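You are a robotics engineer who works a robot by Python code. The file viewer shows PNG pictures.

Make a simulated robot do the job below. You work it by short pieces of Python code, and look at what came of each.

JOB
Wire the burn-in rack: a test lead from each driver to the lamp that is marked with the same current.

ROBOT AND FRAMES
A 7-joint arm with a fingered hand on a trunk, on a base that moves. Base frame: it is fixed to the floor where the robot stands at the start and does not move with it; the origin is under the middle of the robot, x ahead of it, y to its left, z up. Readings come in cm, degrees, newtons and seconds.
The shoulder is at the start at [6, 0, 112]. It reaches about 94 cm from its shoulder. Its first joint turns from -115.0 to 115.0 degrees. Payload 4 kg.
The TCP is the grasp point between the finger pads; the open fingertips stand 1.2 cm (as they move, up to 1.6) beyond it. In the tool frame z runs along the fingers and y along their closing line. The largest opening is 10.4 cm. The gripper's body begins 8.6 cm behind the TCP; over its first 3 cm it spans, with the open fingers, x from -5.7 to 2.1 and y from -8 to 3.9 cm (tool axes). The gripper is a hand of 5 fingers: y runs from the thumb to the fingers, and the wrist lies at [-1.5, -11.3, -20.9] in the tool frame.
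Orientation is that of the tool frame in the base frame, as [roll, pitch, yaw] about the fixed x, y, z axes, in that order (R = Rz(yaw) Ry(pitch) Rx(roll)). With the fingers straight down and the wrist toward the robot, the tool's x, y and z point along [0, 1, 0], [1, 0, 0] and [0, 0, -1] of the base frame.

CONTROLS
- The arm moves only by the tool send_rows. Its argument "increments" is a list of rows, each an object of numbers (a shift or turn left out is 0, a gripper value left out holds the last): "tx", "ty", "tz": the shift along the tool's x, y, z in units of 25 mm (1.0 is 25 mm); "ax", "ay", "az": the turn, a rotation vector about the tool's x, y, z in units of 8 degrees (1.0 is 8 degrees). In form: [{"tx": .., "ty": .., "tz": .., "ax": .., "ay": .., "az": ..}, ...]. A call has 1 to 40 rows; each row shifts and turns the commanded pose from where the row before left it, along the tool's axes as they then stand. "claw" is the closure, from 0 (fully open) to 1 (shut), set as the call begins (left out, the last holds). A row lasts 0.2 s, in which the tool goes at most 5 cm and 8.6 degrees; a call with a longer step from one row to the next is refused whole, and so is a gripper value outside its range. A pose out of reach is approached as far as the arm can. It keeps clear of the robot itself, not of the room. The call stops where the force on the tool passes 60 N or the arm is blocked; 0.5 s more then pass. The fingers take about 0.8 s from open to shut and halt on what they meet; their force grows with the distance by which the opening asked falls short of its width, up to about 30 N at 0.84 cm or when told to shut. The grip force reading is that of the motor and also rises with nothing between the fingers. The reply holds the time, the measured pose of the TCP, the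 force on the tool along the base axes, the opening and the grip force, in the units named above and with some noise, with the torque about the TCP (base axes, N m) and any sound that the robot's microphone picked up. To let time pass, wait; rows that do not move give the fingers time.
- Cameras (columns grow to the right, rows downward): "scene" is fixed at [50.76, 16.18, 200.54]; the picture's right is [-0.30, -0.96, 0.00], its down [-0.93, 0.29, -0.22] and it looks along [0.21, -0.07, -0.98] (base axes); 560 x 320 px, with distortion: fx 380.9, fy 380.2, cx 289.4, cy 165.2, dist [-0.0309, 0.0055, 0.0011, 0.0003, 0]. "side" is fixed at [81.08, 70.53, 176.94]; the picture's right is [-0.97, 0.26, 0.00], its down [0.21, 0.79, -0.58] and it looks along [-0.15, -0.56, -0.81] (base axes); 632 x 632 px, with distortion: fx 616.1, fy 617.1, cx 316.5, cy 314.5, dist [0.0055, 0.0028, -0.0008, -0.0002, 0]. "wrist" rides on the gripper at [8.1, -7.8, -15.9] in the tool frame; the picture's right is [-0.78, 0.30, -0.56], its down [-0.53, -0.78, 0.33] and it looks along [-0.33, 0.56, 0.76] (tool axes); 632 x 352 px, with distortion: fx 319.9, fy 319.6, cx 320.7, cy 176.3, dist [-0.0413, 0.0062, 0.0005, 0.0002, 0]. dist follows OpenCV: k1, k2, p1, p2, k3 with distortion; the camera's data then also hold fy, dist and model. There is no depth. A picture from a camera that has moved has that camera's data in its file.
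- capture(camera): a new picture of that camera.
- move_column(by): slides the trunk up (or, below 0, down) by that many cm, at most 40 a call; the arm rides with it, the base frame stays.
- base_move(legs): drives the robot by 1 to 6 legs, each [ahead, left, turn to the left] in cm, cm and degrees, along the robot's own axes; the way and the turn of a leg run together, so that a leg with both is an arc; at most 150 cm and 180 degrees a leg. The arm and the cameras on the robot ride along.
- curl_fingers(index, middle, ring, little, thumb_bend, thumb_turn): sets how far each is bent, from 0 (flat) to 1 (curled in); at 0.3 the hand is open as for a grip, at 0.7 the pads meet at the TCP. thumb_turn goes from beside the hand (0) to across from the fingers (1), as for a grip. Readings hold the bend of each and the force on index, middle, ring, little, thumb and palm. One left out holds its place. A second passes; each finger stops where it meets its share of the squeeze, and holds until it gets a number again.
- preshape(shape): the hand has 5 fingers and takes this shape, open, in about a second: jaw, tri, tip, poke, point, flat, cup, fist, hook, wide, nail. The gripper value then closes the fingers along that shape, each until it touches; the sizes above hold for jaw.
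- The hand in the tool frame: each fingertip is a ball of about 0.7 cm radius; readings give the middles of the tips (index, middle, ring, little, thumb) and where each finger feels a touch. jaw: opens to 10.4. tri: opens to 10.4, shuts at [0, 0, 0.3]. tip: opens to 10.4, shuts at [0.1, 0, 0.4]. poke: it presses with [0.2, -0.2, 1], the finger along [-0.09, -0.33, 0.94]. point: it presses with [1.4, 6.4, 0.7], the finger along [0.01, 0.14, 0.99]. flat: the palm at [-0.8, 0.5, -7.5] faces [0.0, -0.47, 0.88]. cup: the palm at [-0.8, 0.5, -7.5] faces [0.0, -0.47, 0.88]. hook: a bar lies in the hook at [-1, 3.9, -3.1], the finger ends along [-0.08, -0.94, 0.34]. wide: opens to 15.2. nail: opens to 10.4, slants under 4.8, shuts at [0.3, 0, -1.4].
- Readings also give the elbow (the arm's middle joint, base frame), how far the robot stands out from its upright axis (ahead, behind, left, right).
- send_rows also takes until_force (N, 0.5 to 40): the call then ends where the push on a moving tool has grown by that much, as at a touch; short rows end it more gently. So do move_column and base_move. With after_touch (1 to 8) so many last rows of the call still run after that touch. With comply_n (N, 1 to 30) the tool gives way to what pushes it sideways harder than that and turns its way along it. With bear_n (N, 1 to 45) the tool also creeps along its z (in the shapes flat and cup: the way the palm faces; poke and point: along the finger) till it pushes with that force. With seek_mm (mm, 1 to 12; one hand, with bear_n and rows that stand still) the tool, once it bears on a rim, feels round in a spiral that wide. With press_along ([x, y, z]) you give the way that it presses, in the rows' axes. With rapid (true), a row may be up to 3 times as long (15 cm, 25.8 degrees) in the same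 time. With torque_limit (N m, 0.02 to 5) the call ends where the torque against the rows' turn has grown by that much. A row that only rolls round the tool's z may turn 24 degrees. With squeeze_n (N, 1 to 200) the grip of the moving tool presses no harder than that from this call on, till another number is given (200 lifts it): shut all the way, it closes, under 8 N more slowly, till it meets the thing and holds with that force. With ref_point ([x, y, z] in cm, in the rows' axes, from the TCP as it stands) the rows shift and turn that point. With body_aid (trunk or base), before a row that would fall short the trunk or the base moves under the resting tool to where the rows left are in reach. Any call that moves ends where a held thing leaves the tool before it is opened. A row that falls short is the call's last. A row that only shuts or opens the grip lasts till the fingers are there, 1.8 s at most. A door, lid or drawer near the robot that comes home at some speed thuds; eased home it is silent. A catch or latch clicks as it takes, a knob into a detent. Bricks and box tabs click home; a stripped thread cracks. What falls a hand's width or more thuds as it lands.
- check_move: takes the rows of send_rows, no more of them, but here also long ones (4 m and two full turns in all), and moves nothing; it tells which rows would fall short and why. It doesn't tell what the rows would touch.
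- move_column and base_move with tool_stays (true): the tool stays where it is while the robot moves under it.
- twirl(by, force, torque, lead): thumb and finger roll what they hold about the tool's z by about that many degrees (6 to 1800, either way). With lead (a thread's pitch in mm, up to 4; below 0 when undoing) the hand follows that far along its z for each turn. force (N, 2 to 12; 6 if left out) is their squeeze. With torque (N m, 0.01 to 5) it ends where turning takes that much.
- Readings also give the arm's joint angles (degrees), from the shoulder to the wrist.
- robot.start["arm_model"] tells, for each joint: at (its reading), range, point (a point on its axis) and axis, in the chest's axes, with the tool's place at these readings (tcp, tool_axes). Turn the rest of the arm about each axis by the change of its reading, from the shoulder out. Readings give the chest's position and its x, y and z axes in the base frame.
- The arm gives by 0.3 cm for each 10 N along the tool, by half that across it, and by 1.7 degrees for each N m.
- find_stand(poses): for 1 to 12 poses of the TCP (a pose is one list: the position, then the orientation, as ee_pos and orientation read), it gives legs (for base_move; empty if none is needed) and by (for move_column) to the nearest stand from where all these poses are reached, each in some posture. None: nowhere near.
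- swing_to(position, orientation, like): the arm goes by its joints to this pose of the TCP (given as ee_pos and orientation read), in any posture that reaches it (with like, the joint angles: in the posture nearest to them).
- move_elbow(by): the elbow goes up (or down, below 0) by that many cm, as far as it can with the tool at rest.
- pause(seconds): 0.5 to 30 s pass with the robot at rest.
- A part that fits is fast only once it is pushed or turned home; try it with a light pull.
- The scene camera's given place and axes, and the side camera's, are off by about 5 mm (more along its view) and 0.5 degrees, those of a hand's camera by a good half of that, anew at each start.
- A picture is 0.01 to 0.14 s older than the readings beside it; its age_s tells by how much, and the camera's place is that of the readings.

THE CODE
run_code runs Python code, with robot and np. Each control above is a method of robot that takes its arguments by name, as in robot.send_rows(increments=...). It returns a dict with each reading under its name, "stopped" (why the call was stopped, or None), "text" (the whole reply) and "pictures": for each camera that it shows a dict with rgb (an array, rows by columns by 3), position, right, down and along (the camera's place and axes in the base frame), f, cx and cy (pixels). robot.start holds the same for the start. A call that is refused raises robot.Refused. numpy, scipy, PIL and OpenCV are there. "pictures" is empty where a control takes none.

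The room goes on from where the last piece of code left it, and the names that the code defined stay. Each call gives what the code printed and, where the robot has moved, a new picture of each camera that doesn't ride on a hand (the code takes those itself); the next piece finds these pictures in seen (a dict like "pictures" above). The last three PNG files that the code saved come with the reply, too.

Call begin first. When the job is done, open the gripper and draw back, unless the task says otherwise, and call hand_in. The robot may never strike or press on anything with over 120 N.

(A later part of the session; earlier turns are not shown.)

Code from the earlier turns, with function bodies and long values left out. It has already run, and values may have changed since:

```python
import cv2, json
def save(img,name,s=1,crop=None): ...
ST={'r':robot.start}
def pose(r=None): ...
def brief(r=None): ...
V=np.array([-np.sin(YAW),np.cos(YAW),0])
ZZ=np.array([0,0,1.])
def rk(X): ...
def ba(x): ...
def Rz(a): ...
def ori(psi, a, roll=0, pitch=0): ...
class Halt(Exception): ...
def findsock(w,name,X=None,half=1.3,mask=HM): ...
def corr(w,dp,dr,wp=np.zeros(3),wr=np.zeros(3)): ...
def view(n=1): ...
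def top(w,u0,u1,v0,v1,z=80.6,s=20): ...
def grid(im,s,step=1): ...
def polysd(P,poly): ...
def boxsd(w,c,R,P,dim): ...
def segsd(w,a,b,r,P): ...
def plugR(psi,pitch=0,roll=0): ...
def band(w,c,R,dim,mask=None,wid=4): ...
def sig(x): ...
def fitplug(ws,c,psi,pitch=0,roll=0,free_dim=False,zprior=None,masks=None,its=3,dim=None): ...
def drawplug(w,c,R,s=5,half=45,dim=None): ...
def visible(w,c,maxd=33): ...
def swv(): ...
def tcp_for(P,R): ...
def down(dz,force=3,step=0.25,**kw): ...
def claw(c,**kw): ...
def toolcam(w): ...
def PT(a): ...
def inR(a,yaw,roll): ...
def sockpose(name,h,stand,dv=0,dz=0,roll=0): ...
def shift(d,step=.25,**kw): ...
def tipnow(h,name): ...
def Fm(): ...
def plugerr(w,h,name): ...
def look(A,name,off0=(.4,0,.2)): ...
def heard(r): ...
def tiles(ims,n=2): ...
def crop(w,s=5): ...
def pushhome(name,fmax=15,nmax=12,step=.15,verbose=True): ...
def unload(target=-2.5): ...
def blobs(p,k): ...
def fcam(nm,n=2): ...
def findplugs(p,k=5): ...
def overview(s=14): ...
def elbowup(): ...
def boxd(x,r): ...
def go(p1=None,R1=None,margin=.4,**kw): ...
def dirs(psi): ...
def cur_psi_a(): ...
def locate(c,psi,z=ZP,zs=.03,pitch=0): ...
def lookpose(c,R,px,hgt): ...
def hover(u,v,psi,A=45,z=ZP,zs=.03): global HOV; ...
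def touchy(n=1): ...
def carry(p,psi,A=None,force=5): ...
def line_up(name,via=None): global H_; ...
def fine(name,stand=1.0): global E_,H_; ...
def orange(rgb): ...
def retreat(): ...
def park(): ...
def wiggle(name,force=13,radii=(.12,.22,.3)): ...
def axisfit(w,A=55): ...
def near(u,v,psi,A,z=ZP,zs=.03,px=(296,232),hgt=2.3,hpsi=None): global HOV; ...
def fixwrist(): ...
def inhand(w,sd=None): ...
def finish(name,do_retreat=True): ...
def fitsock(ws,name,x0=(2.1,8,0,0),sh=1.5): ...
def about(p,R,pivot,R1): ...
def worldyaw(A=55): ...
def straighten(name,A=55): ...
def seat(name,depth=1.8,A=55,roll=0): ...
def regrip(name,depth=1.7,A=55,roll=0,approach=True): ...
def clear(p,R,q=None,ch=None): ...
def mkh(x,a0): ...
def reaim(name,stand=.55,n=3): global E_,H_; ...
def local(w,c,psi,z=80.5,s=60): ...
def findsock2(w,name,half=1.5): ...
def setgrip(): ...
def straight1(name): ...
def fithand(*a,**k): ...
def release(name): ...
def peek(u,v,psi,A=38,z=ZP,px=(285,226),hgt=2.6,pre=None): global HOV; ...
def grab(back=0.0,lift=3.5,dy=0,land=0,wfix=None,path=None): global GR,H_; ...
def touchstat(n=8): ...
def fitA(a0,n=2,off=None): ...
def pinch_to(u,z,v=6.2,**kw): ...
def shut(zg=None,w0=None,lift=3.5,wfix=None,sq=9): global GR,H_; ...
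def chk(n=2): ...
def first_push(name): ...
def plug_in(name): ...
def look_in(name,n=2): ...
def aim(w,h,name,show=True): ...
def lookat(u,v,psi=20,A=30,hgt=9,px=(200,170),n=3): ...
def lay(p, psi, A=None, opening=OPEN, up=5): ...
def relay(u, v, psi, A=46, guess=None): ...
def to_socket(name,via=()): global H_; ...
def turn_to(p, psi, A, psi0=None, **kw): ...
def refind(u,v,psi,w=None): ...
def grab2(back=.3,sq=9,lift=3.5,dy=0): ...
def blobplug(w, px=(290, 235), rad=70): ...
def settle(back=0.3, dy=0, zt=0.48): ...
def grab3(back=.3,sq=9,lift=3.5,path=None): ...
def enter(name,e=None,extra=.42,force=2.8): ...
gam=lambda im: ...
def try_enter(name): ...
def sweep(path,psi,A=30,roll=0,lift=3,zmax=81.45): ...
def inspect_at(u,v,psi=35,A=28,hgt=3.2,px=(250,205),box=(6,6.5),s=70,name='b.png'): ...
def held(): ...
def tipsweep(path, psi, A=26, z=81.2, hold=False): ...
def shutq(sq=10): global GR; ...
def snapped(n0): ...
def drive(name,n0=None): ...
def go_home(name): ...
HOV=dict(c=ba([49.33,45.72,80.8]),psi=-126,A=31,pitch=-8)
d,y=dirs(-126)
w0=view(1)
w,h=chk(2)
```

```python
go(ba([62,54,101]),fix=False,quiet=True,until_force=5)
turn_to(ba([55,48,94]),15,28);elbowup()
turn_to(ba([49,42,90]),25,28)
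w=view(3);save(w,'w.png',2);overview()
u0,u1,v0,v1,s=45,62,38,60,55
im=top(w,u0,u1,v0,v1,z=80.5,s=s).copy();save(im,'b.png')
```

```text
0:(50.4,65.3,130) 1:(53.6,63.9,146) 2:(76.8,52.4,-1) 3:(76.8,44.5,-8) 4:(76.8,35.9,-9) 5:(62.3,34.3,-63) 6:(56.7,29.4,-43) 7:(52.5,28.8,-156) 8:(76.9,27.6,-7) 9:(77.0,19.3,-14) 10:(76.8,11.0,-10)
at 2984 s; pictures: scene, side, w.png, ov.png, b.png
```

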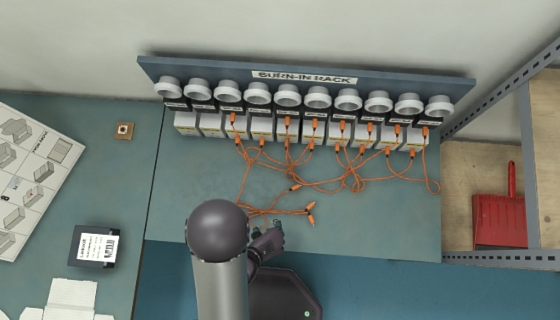

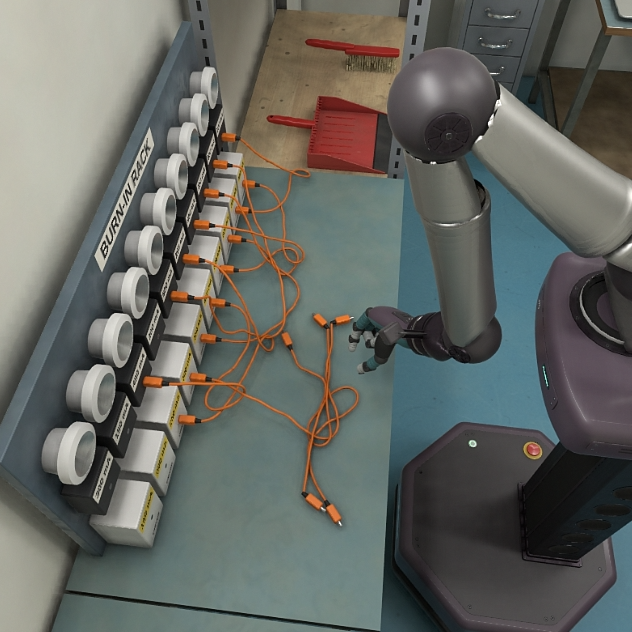

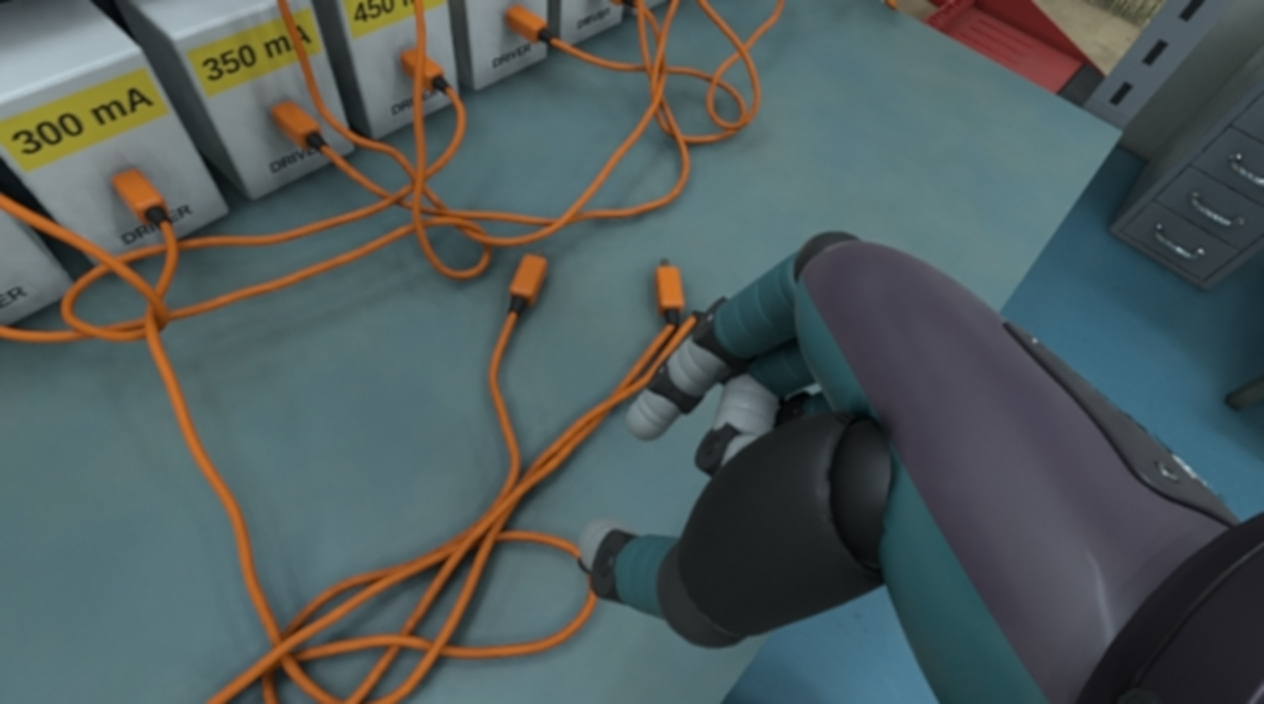

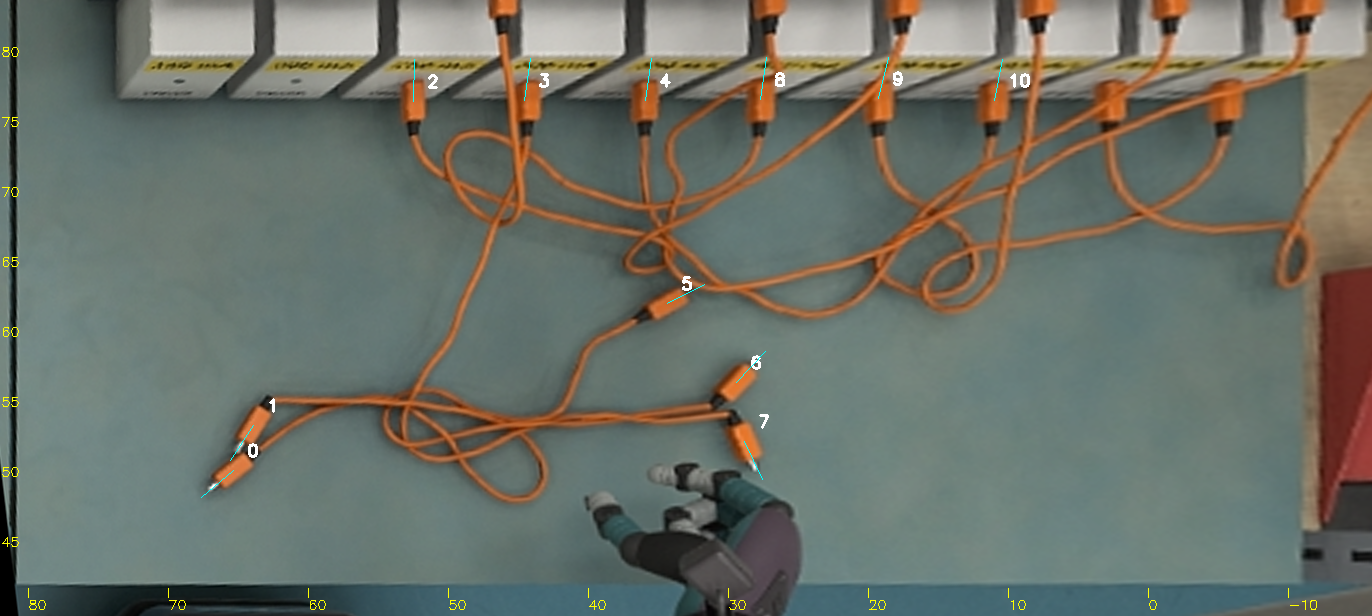

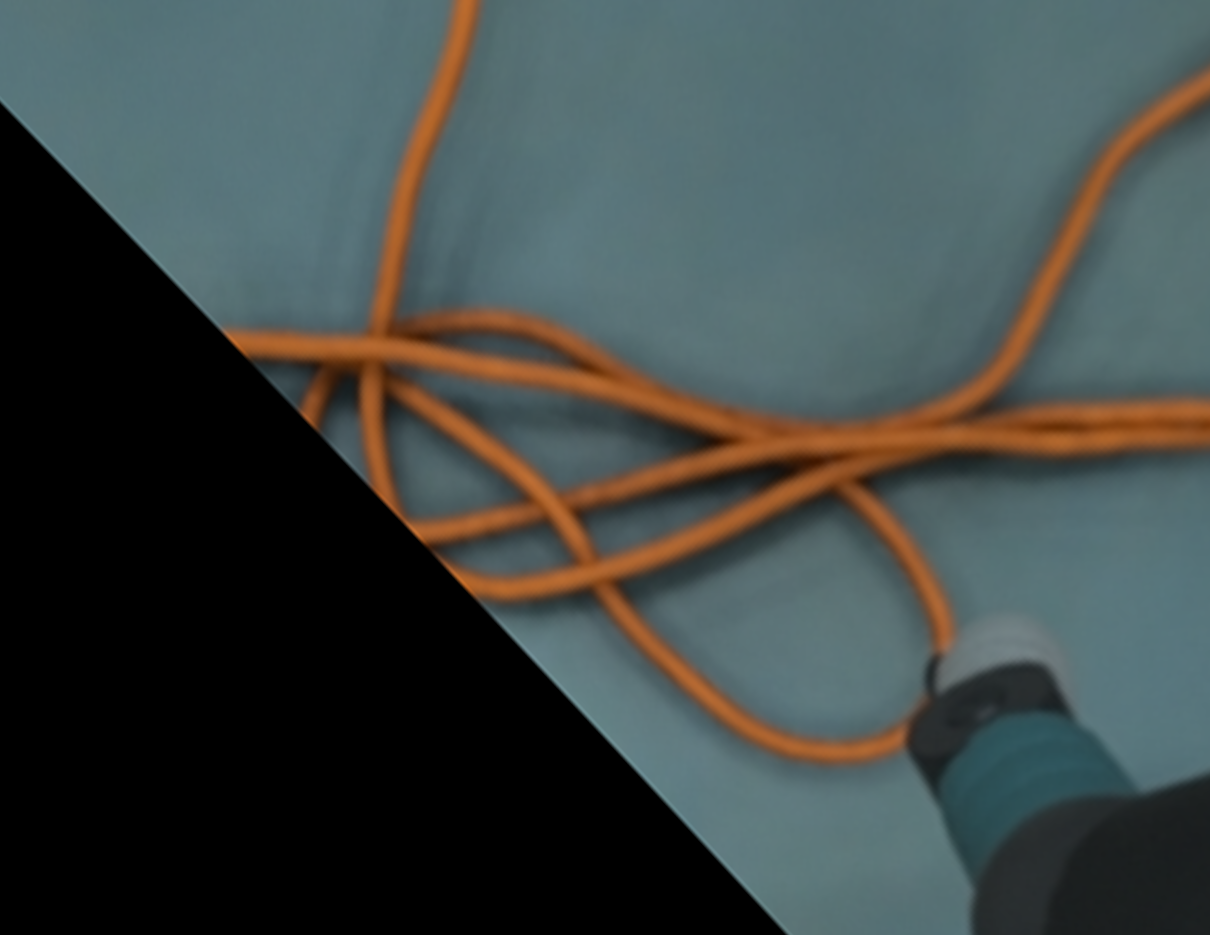

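```python
turn_to(ba([51,46,88]),60,28)
w=inspect_at(53,51,psi=70,A=28,hgt=3.6,px=(250,190),box=(6,8),s=70,name='a.png');save(w,'w.png',2)
w2=inspect_at(54,38,psi=70,A=28,hgt=3.6,px=(250,170),box=(6,10),s=60,name='b.png')
```

```text
at 2995 s; pictures: scene, side, a.png, w.png, b.png
```

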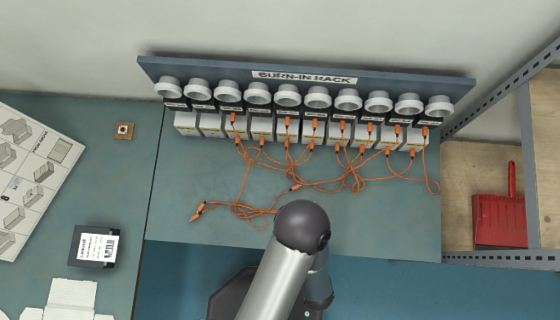

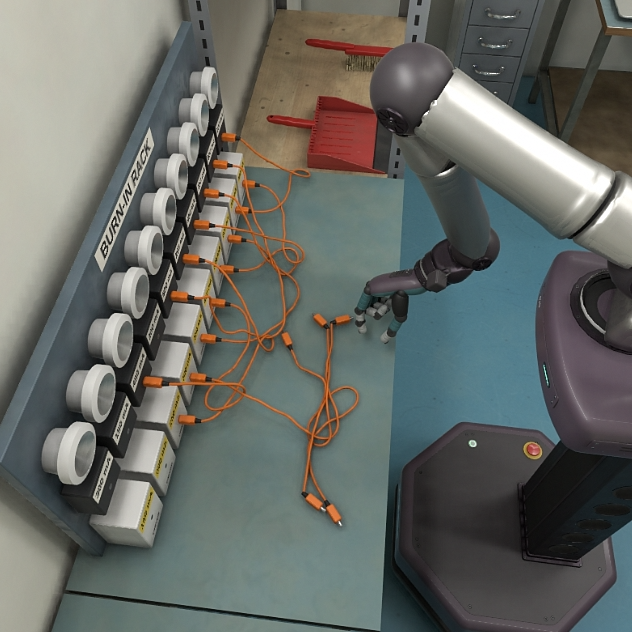

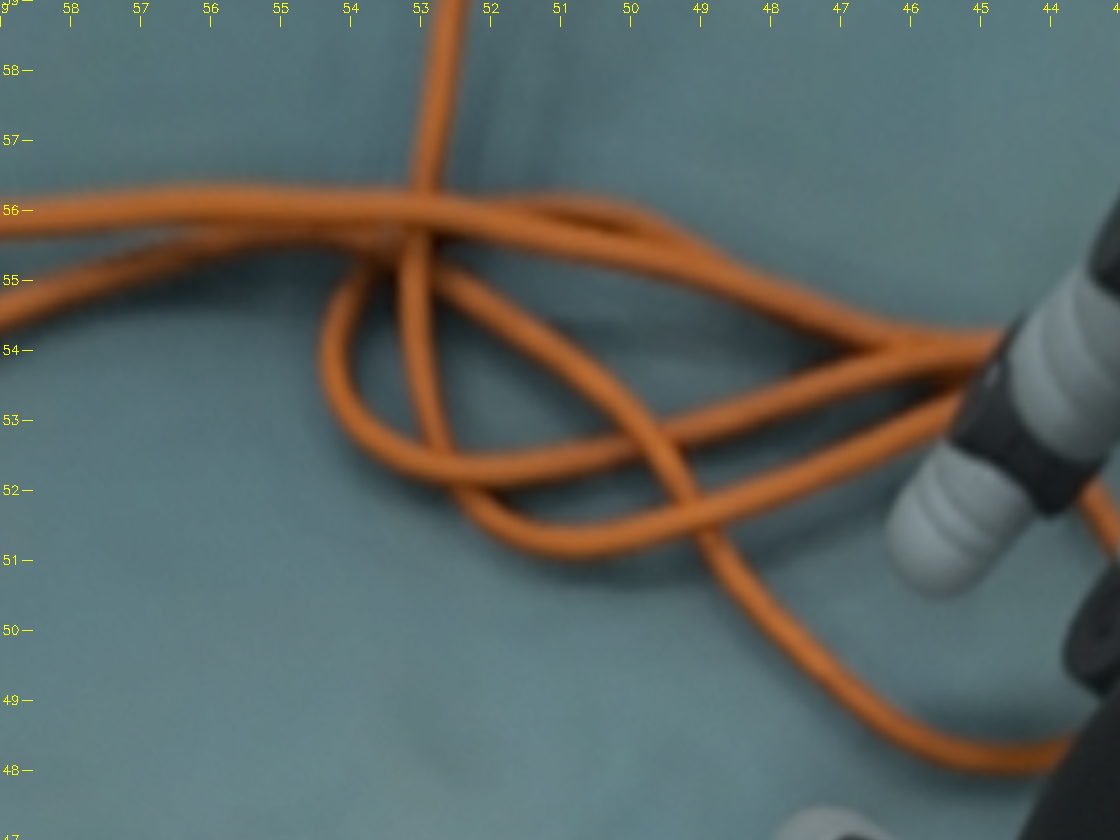

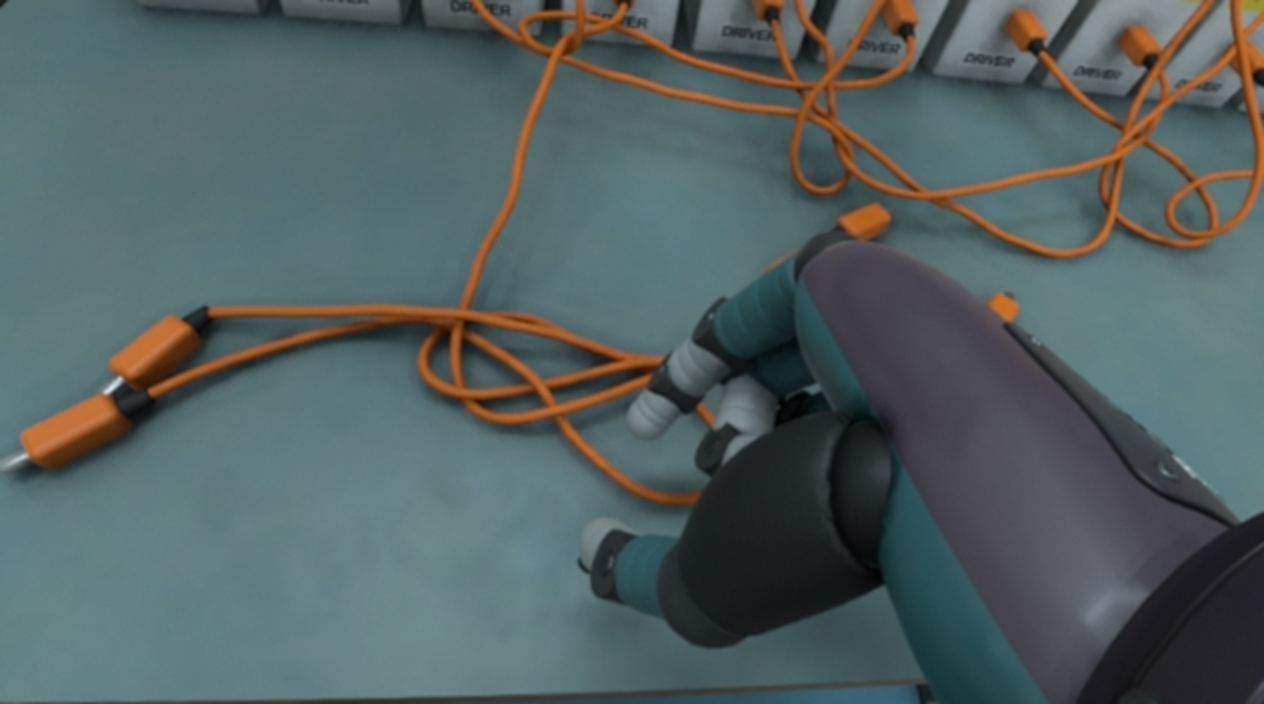

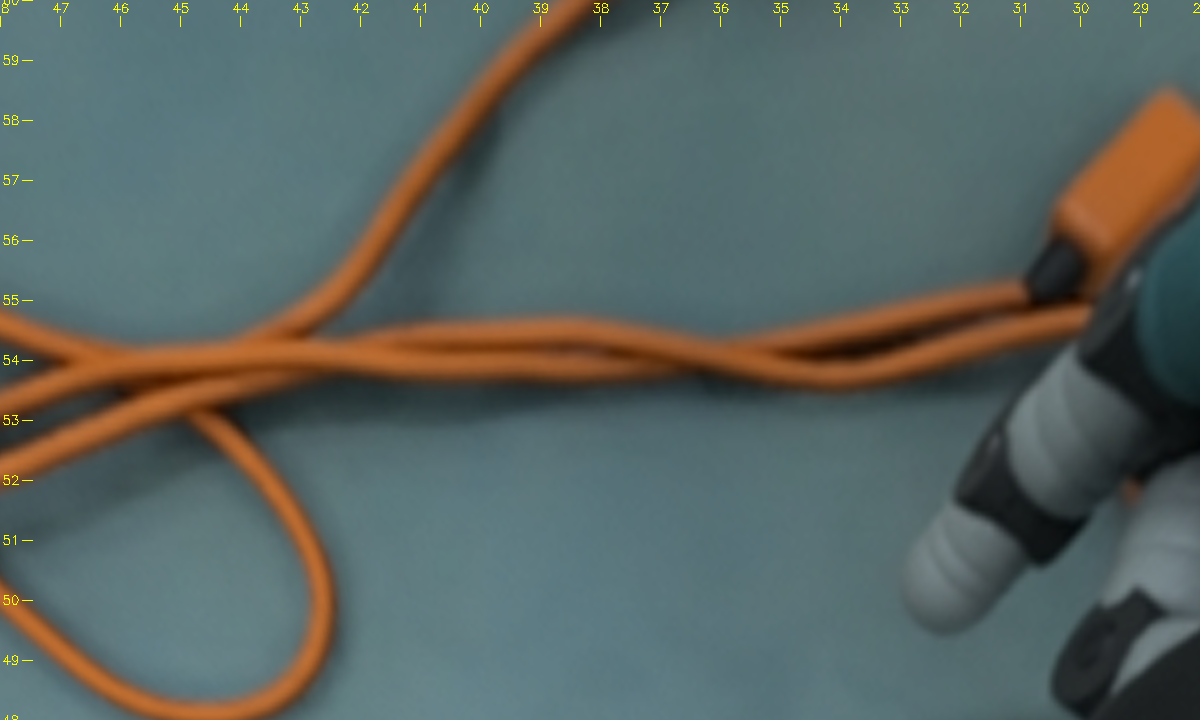

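```python
go(pose()[0]+ZZ*7,fix=False,quiet=True)
turn_to(ba([56,38,91]),0,36);elbowup()
x=peek(62.3,34.3,-62,A=38,pre=[58,38,89])
```

```text
peek [ 62.28  34.5   80.66 -61.34  -1.06  -2.24] 0.12 [551] t3008 p[71.52, 11.95, 83.65] o[-179.8, -38.0, -84.1] F[-0.17, -0.13, 0.54] gap2.68 gf0.0 q[-11, 77, 4, 73, 135, -73, 29] stop:None 4 (np.float64(5.22659584540709), 'table', 8)
at 3008 s; pictures: scene, side, a.png, w.png
```

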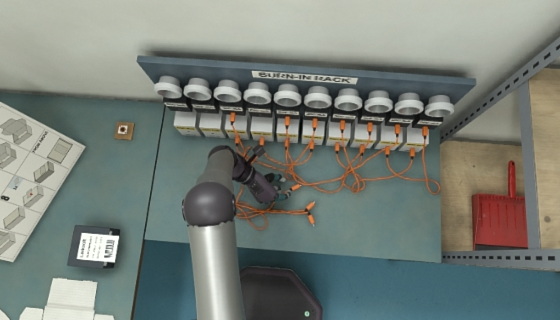

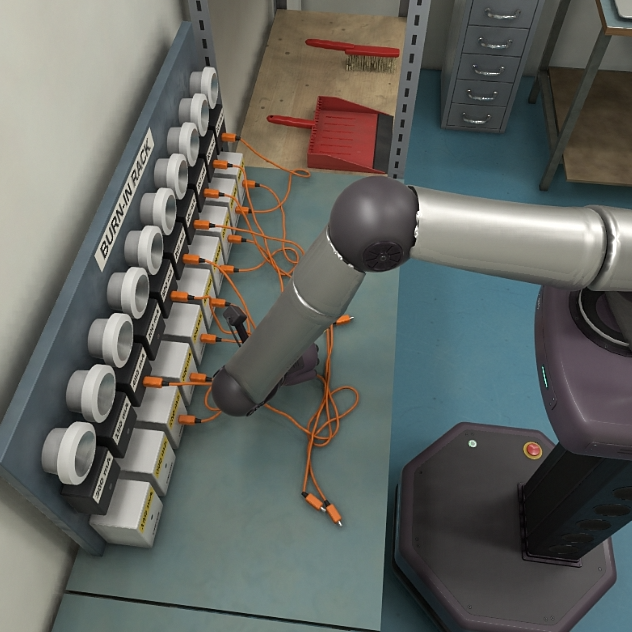

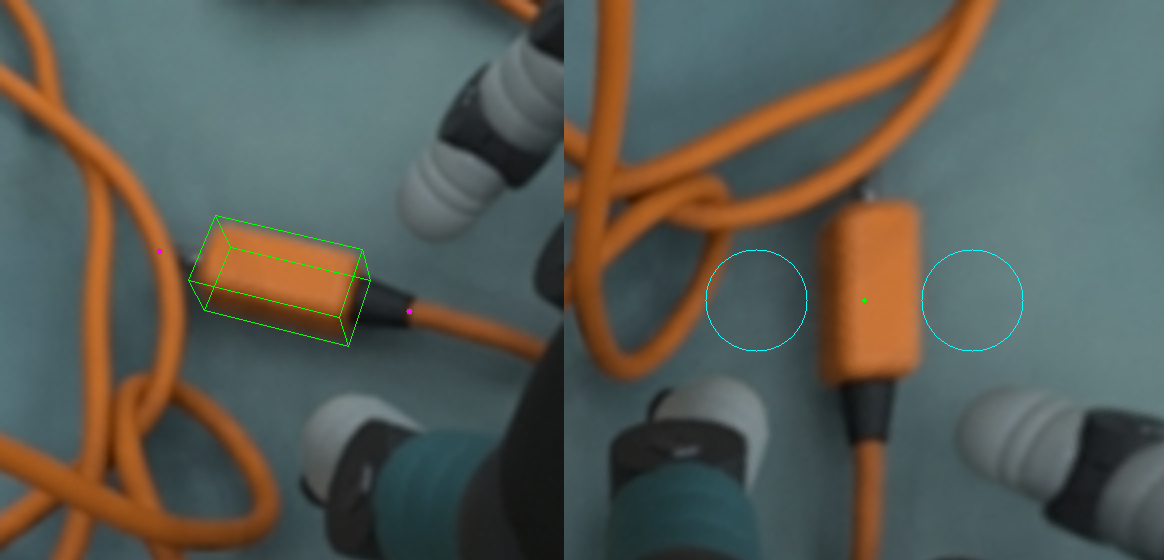

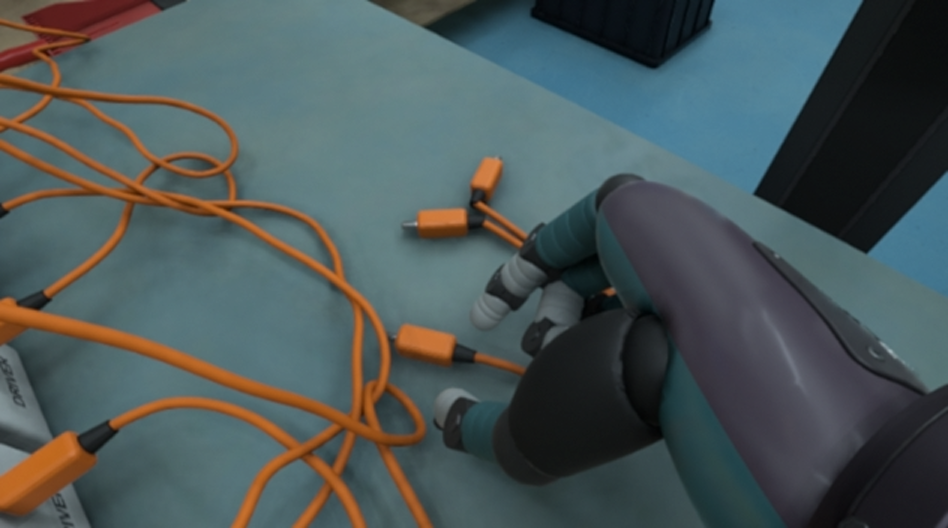

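```python
HOV['A']=41
grab(path=[(-1.3,.4),(-.5,.2),(-.5,0)]);w0=settle(.45)
shutq(13);d,y=dirs(HOV['psi'])
go(pose()[0]+ZZ*.5-d*1.2+y*.5,step=.5,fix=False,quiet=True);go(pose()[0]+ZZ*2.5-d*1.5+y*1.2,step=.8,fix=False,quiet=True)
w,h=chk();save(np.hstack([cv2.resize(crop(w0,5),(819,546)),h['im']]),'b.png');save(w,'w.png',1.5)
```

```text
down z 81.24 [0.0, 0.1, 0.0, 0.0, 0.4, 0.0] [None, None, None, None, [-0.49, -2.3, 1.25]]
 at [61.97 34.96 81.27] [0.0, 0.0, 0.0, 0.0, 0.8, 0.0]
  bottom z 81.29 [ 62.46  34.08  80.68 -60.64 -18.3    0.18] 0.22 err 0.27 -0.06 [0.2, 0.1, 0.0, 0.0, 0.1, 0.0]
  bottom z 81.32 [ 62.77  33.79  80.75 -47.1    0.44   1.13] 0.37 err 0.55 -0.30 [0.0, 0.0, 0.0, 0.0, 1.0, 0.1]
Traceback (most recent call last):
  File "code219", line 2, in <module>
    grab(path=[(-1.3,.4),(-.5,.2),(-.5,0)]);w0=settle(.45)
                                               ~~~~~~^^^^^
  File "code157", line 11, in settle
    if e>.22 or abs(ed)>2 or abs(ey)>1.2: save(w,'w.png',2);raise Halt('plug not seen well at the bottom')
                                                            ^^^^^^^^^^^^^^^^^^^^^^^^^^^^^^^^^^^^^^^^^^^^^^
Halt: plug not seen well at the bottom
at 3021 s; pictures: scene, side, w.png
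```

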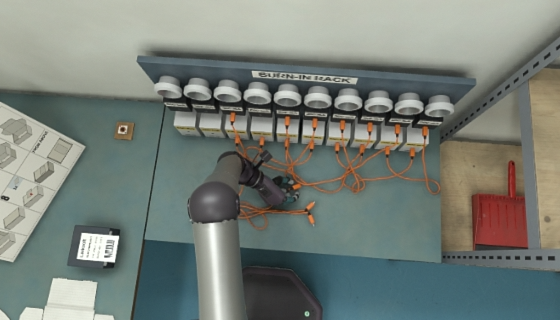

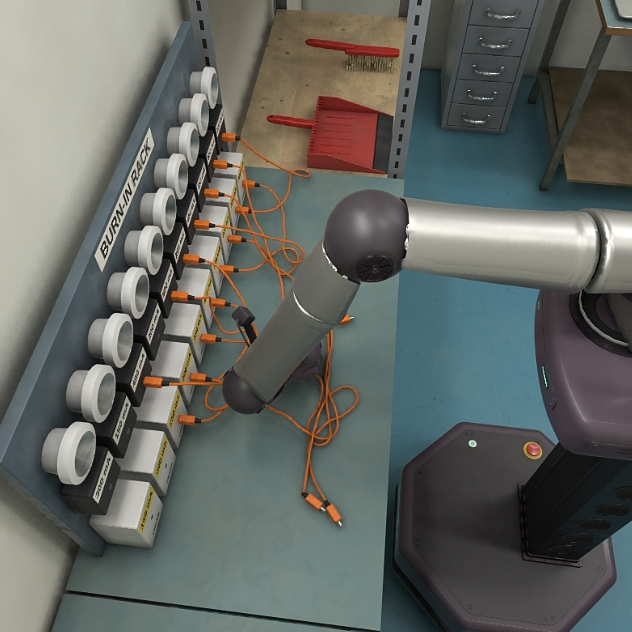

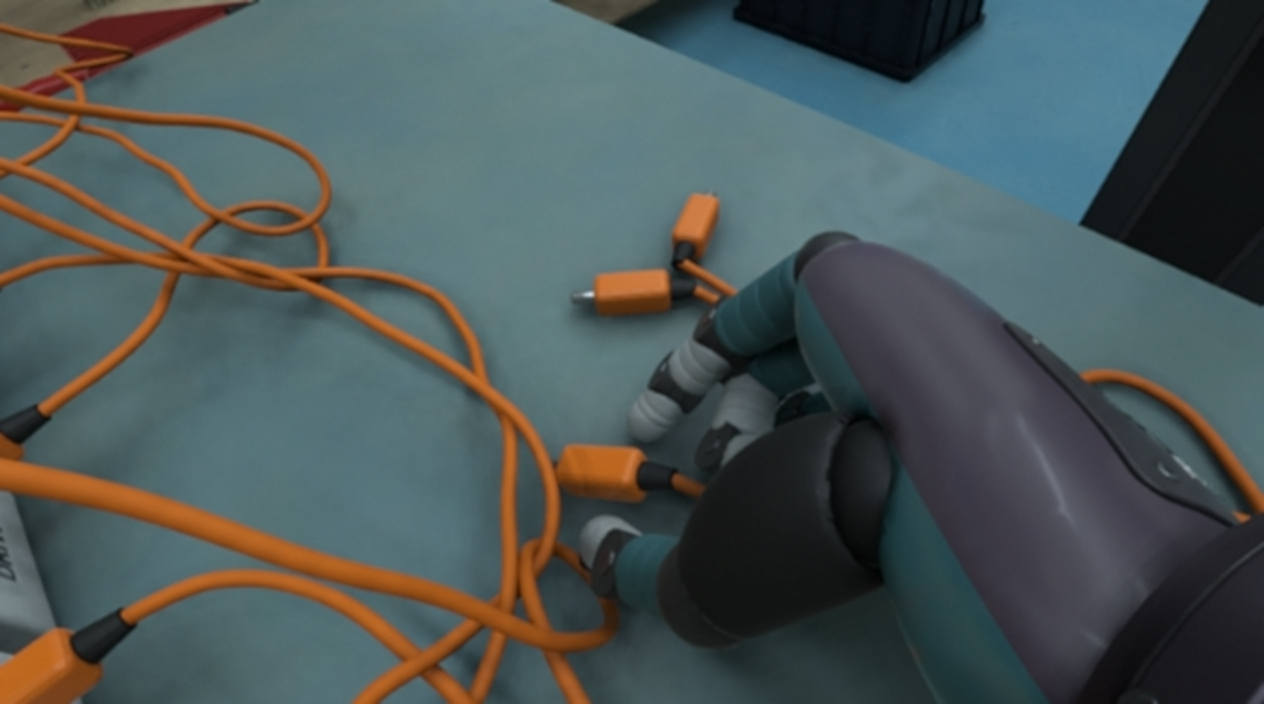

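```python
d,y=dirs(HOV['psi']);shift(d*.55-y*.15,step=.25,until_force=4);w0=view(1);print(blobplug(w0),rk(pose()[0]),ST['r']['finger forces'])
shutq(13)
go(pose()[0]+ZZ*.4-d*1.5+y*.5,step=.5,fix=False,quiet=True);go(pose()[0]+ZZ*2.3-d*1.5+y*1.2,step=.8,fix=False,quiet=True)
w,h=chk();save(np.hstack([cv2.resize(crop(w0,5),(819,546)),h['im']]),'b.png');save(w,'w.png',1.5)
```

```text
(np.float64(62.340924429153226), np.float64(33.9680329991754), np.float64(-57.38762168532795)) [62.28 34.33 81.24] [0.6, 0.1, 0.1, 0.0, 1.8, 0.0]
 shut 1.07 [5.2, 0.0, 0.1, 0.0, 5.9, 0.0] [0.12, 1.1, 0.45] [0.15, -1.21, 0.37] True
  chk [59.5 36.2 83.8] [ 0.43  0.13  0.5  59.8  -3.19 -0.19] 0.08 F [ 0.07  0.2  -0.07] f 5.0 1.06 [0.12, 1.1, 0.45] [0.08, -1.15, 0.29]
at 3028 s; pictures: scene, side, b.png, w.png
```

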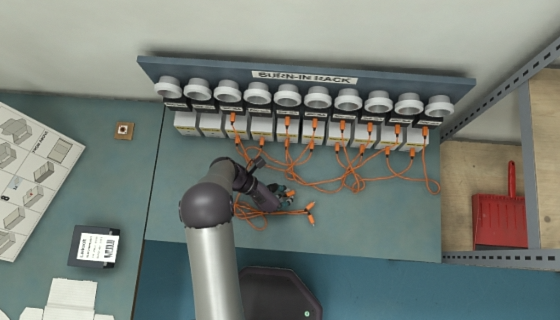

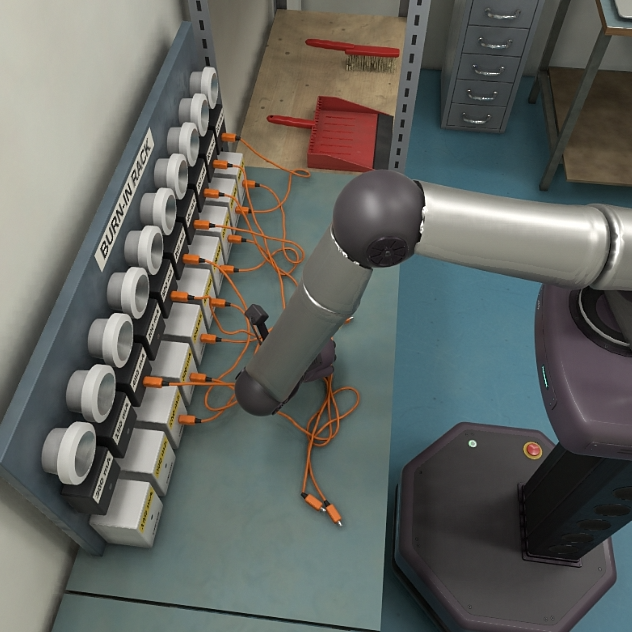

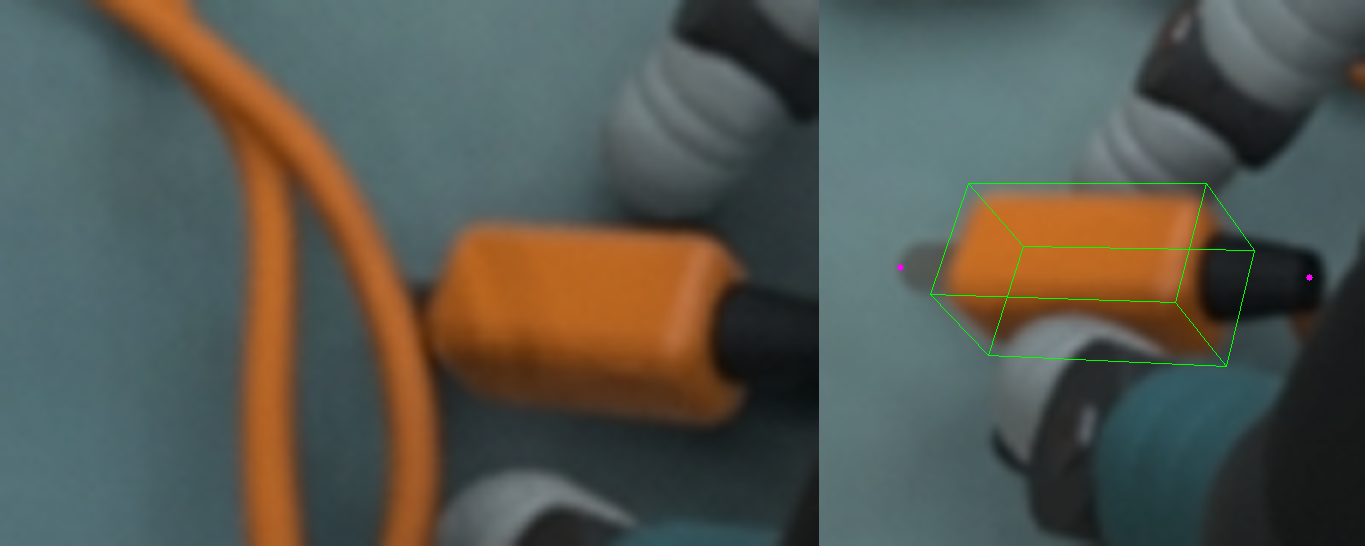

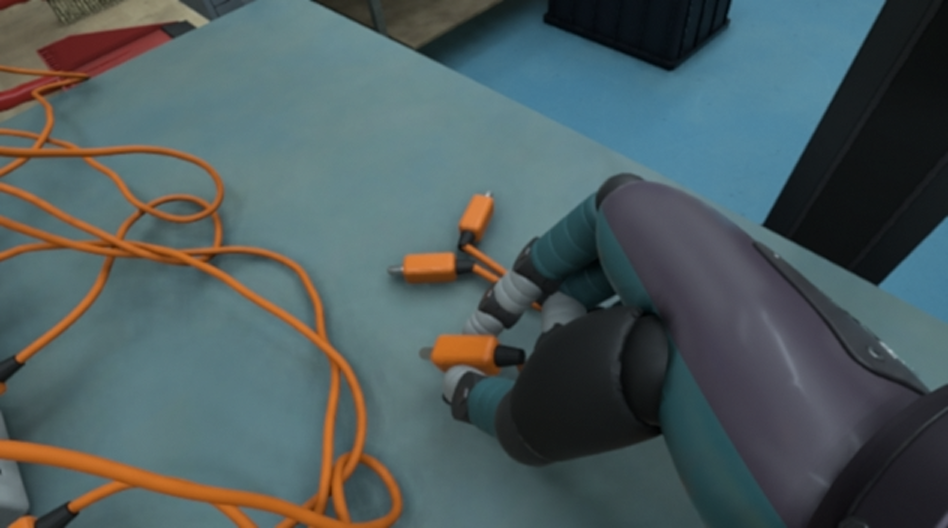

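```python
GR['A']=42
carry(ba([60,41,87]),-35);chk(1)
carry(ba([62.5,51,89]),0);chk(1)
carry(ba([65,60,87]),25);w,h=chk(1)
carry(ba([68,63,84.5]),25);w,h=chk(2);save(w,'w.png',1.5)
```

```text
chk [59.9 41.1 87.1] [ 0.47  0.15  0.49 59.92 -1.74 -0.24] 0.09 F [ 0.04 -0.06 -0.18] f 5.1 1.01 [0.12, 1.1, 0.45] [0.07, -1.16, 0.33]
  chk [62.5 51.  89. ] [  0.31   0.12   0.23  38.42 -16.13 -14.47] 0.24 F [ 0.2  -0.07 -0.25] f 5.0 1.13 [0.07, 1.2, 0.4] [0.12, -1.23, 0.19]
  chk [65.1 59.8 86.9] [ 0.44  0.14  0.46 59.26 -4.29  0.95] 0.09 F [-0.31  0.04 -0.26] f 5.0 1.13 [0.07, 1.2, 0.4] [0.12, -1.23, 0.19]
  chk [67.9 63.1 84.5] [ 0.43  0.14  0.45 58.57 -4.68  0.74] 0.09 F [-0.19 -0.06  0.33] f 5.0 1.13 [0.07, 1.2, 0.4] [0.12, -1.23, 0.19]
at 3045 s; pictures: scene, side, w.png
```

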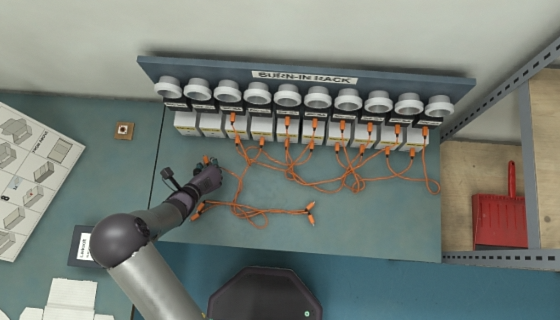

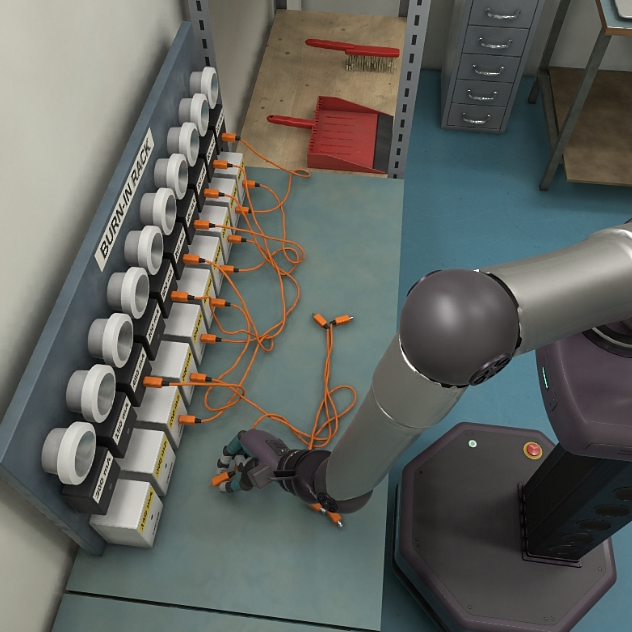

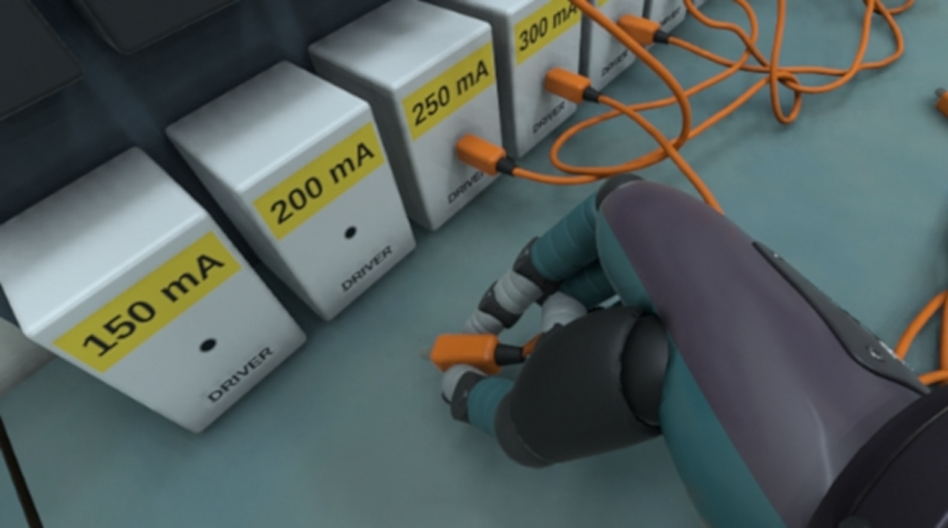

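```python
GR['A']=58.5;GR.pop('best',None)
print(clear(ba([71,62.2,85]),ori(0,58.5)))
carry(ba([69.5,62.5,85.3]),10);w,h=chk(1)
to_socket('D2')
```

```text
(np.float64(3.713970627259485), 'table', 8)
  chk [69.3 62.5 85.4] [ 0.52  0.11  0.24 59.64 -4.3   0.68] 0.09 F [-0.49 -0.04  0.02] f 5.1 1.13 [0.07, 1.2, 0.4] [0.12, -1.23, 0.19]
  chk [71.1 62.2 85.1] [ 0.52  0.11  0.24 59.65 -4.32  0.52] 0.1 F [-0.25 -0.18 -0.33] f 4.9 1.13 [0.07, 1.2, 0.4] [0.12, -1.23, 0.19]
 b [ 0.72  0.27  0.46 57.56 -4.65  0.84] 0.1
 c [ 0.75  0.29  0.5  58.02 -4.38  1.4 ] 0.11 aim [ 1.08 -0.13 -0.03] 0.99 [ 0.08 -0.74] F [0.02 0.05 0.23] t3052 p[90.94, 31.48, 85.12] o[-179.6, -57.8, -26.7] F[0.04, 0.04, 0.23] gap1.14 gf6.1 q[-37, 82, 2, 70, 96, -66, 39] stop:None 2
at 3052 s; pictures: scene, side, a.png, w.png
```

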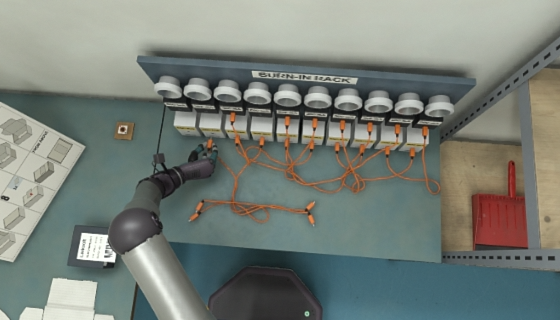

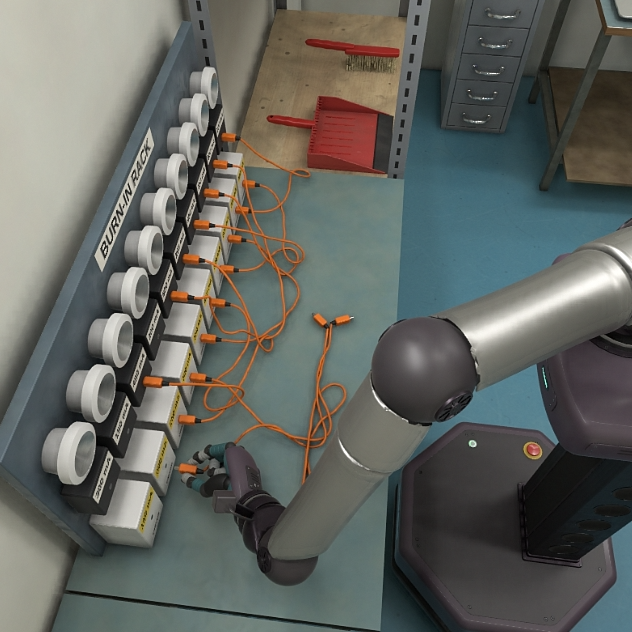

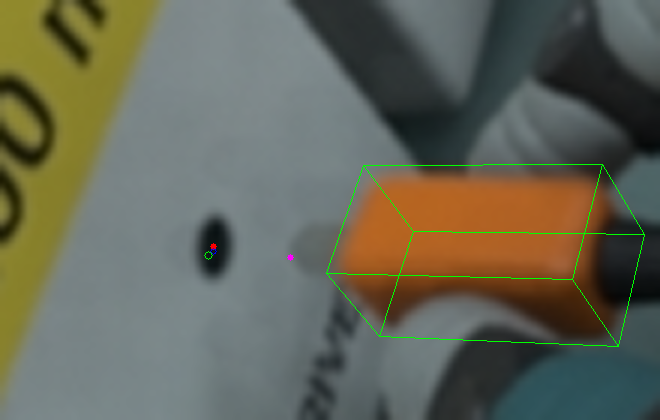

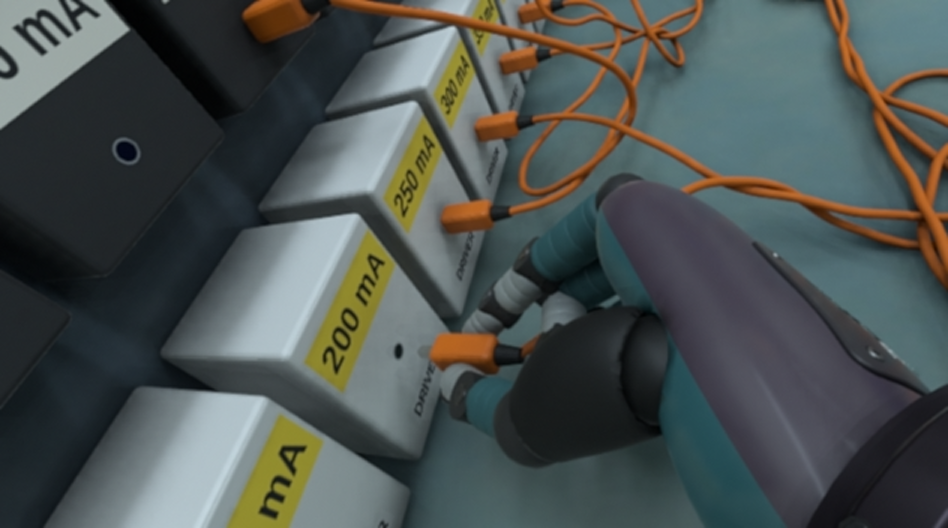

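```python
print(GR)
w=view(3)
for ww in (.58,.4,.25,.1):
    GR['w']=ww;GR.pop('best',None);h=inhand(w);print(ww,h['x'],round(h['rms'],3),aim(w,h,'D2')[:3])
print(ST['r']['fingertips'][0],ST['r']['fingertips'][4],ST['r'].get('touch'))
```

```text
{'A': np.float64(59.646795795047495), 'w': 0.58, 'ty': [0.07999999999999996, 0.07500000000000001, 0.08000000000000002, 0.07500000000000001, 0.07500000000000001, 0.024999999999999967, 0.024999999999999967, -0.0050000000000000044, 0.04500000000000004], 'best': {'x': array([ 0.75,  0.29,  0.5 , 58.02, -4.38,  1.4 ]), 'c': array([-0.06,  0.29,  0.9 ]), 'R': array([[ 0.53,  0.02, -0.85],
       [-0.08,  1.  , -0.02],
       [ 0.85,  0.08,  0.53]]), 'tip': array([1.21, 0.02, 2.93]), 'rms': 0.10521145929126091, 'im': array([[[130, 139, 141],
        [130, 139, 141],
        [130, 139, 141],
        ...,
        [ 59,  67,  69],
        [ 59,  67,  69],
        [ 59,  67,  69]],

       [[130, 139, 141],
        [130, 139, 141],
        [130, 139, 141],
        ...,
        [ 59,  67,  69],
        [ 59,  67,  69],
        [ 59,  67,  69]],

       [[130, 139, 141],
        [130, 139, 141],
        [130, 139, 141],
        ...,
        [ 59,  67,  69],
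        [ 59,  67,  69],
        [ 59,  67,  69]],

       ...,

       [[105, 118, 119],
        [105, 118, 119],
        [105, 118, 119],
        ...,
        [ 23,  26,  27],
        [ 23,  26,  27],
        [ 23,  26,  27]],

       [[105, 118, 119],
        [105, 118, 119],
        [105, 118, 119],
        ...,
        [ 23,  26,  27],
        [ 23,  26,  27],
        [ 23,  26,  27]],

       [[105, 118, 119],
        [105, 118, 119],
        [105, 118, 119],
        ...,
        [ 23,  26,  27],
        [ 23,  26,  27],
        [ 23,  26,  27]]], shape=(546, 546, 3), dtype=uint8)}}
0.58 [ 0.74  0.28  0.49 58.29 -4.16  1.43] 0.106 (array([ 1.08, -0.13, -0.03]), 0.987515926361084, array([ 0.14, -0.68]))
0.4 [ 0.64  0.21  0.36 59.36 -3.39  1.78] 0.104 (array([ 1.16, -0.18, -0.12]), 0.987515926361084, array([ 0.14, -0.68]))
0.25 [ 0.55  0.13  0.23 60.02 -2.87  1.4 ] 0.102 (array([ 1.25, -0.24, -0.23]), 0.987515926361084, array([ 0.14, -0.68]))
0.1 [ 0.45  0.07  0.1  60.83 -2.28  1.26] 0.102 (array([ 1.34, -0.29, -0.32]), 0.987515926361084, array([ 0.14, -0.68]))
[0.09, 1.23, 0.41] [0.16, -1.17, 0.23] [[0.04, 0.73, 0.41], None, None, None, [0.11, -0.6, 0.25]]
at 3052 s; pictures: scene, side
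```

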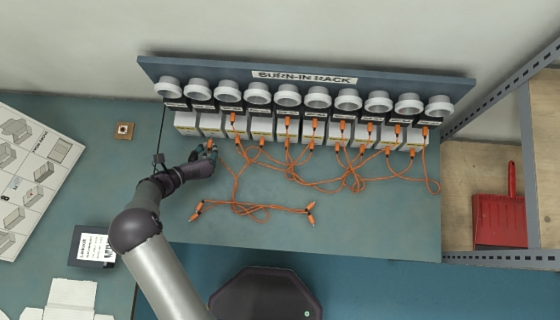

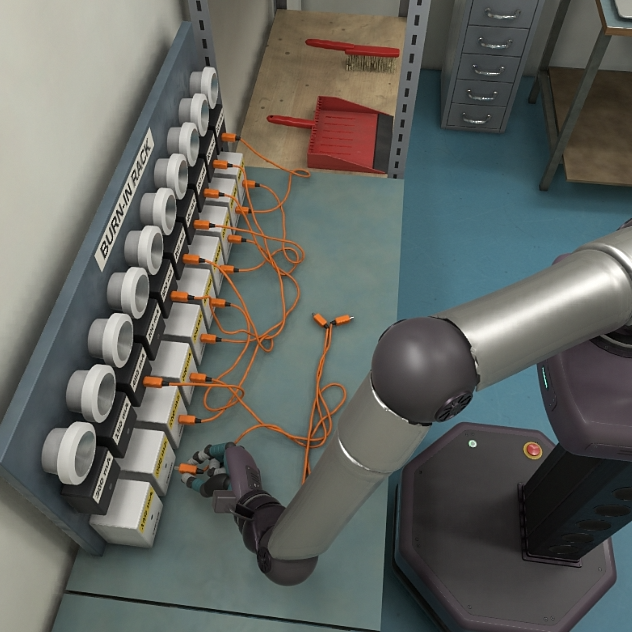

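```python
GR['w']=.2;GR.pop('best',None)
fine('D2');try_enter('D2')
```

```text
b [ 0.51  0.11  0.18 60.27 -2.64  1.65] 0.1
 c [ 0.45  0.07  0.2  60.91 -4.78 -0.01] 0.1 aim [1.08 0.03 0.14] 0.99 [-0.29  1.2 ] F [-0.33 -0.06 -0.47] t3054 p[90.91, 30.86, 84.61] o[179.9, -60.1, -24.3] F[-0.33, 0.07, -0.47] gap1.13 gf6.1 q[-38, 84, -1, 70, 94, -64, 43] stop:None -1
  reaim [ 0.48  0.14 -0.09] side -0.16 0.98
  reaim [ 0.54 -0.04 -0.03] side 0.02 0.98
 enter depth 0.38 [ 0.43 -0.05 -0.08] F [-1.68 -0.51 -0.56] [] 
 in [ 0.43  0.08  0.21 65.82 -2.78  0.85] 0.09 centre [-2.04 -0.16 -0.1 ] yaw 0.0 pitch -5.7 tcp [-2.46 -0.07  0.11] F [-1.5  -0.39 -0.32] f 5.7
at 3060 s; pictures: scene, side, a.png, w.png, b.png
```

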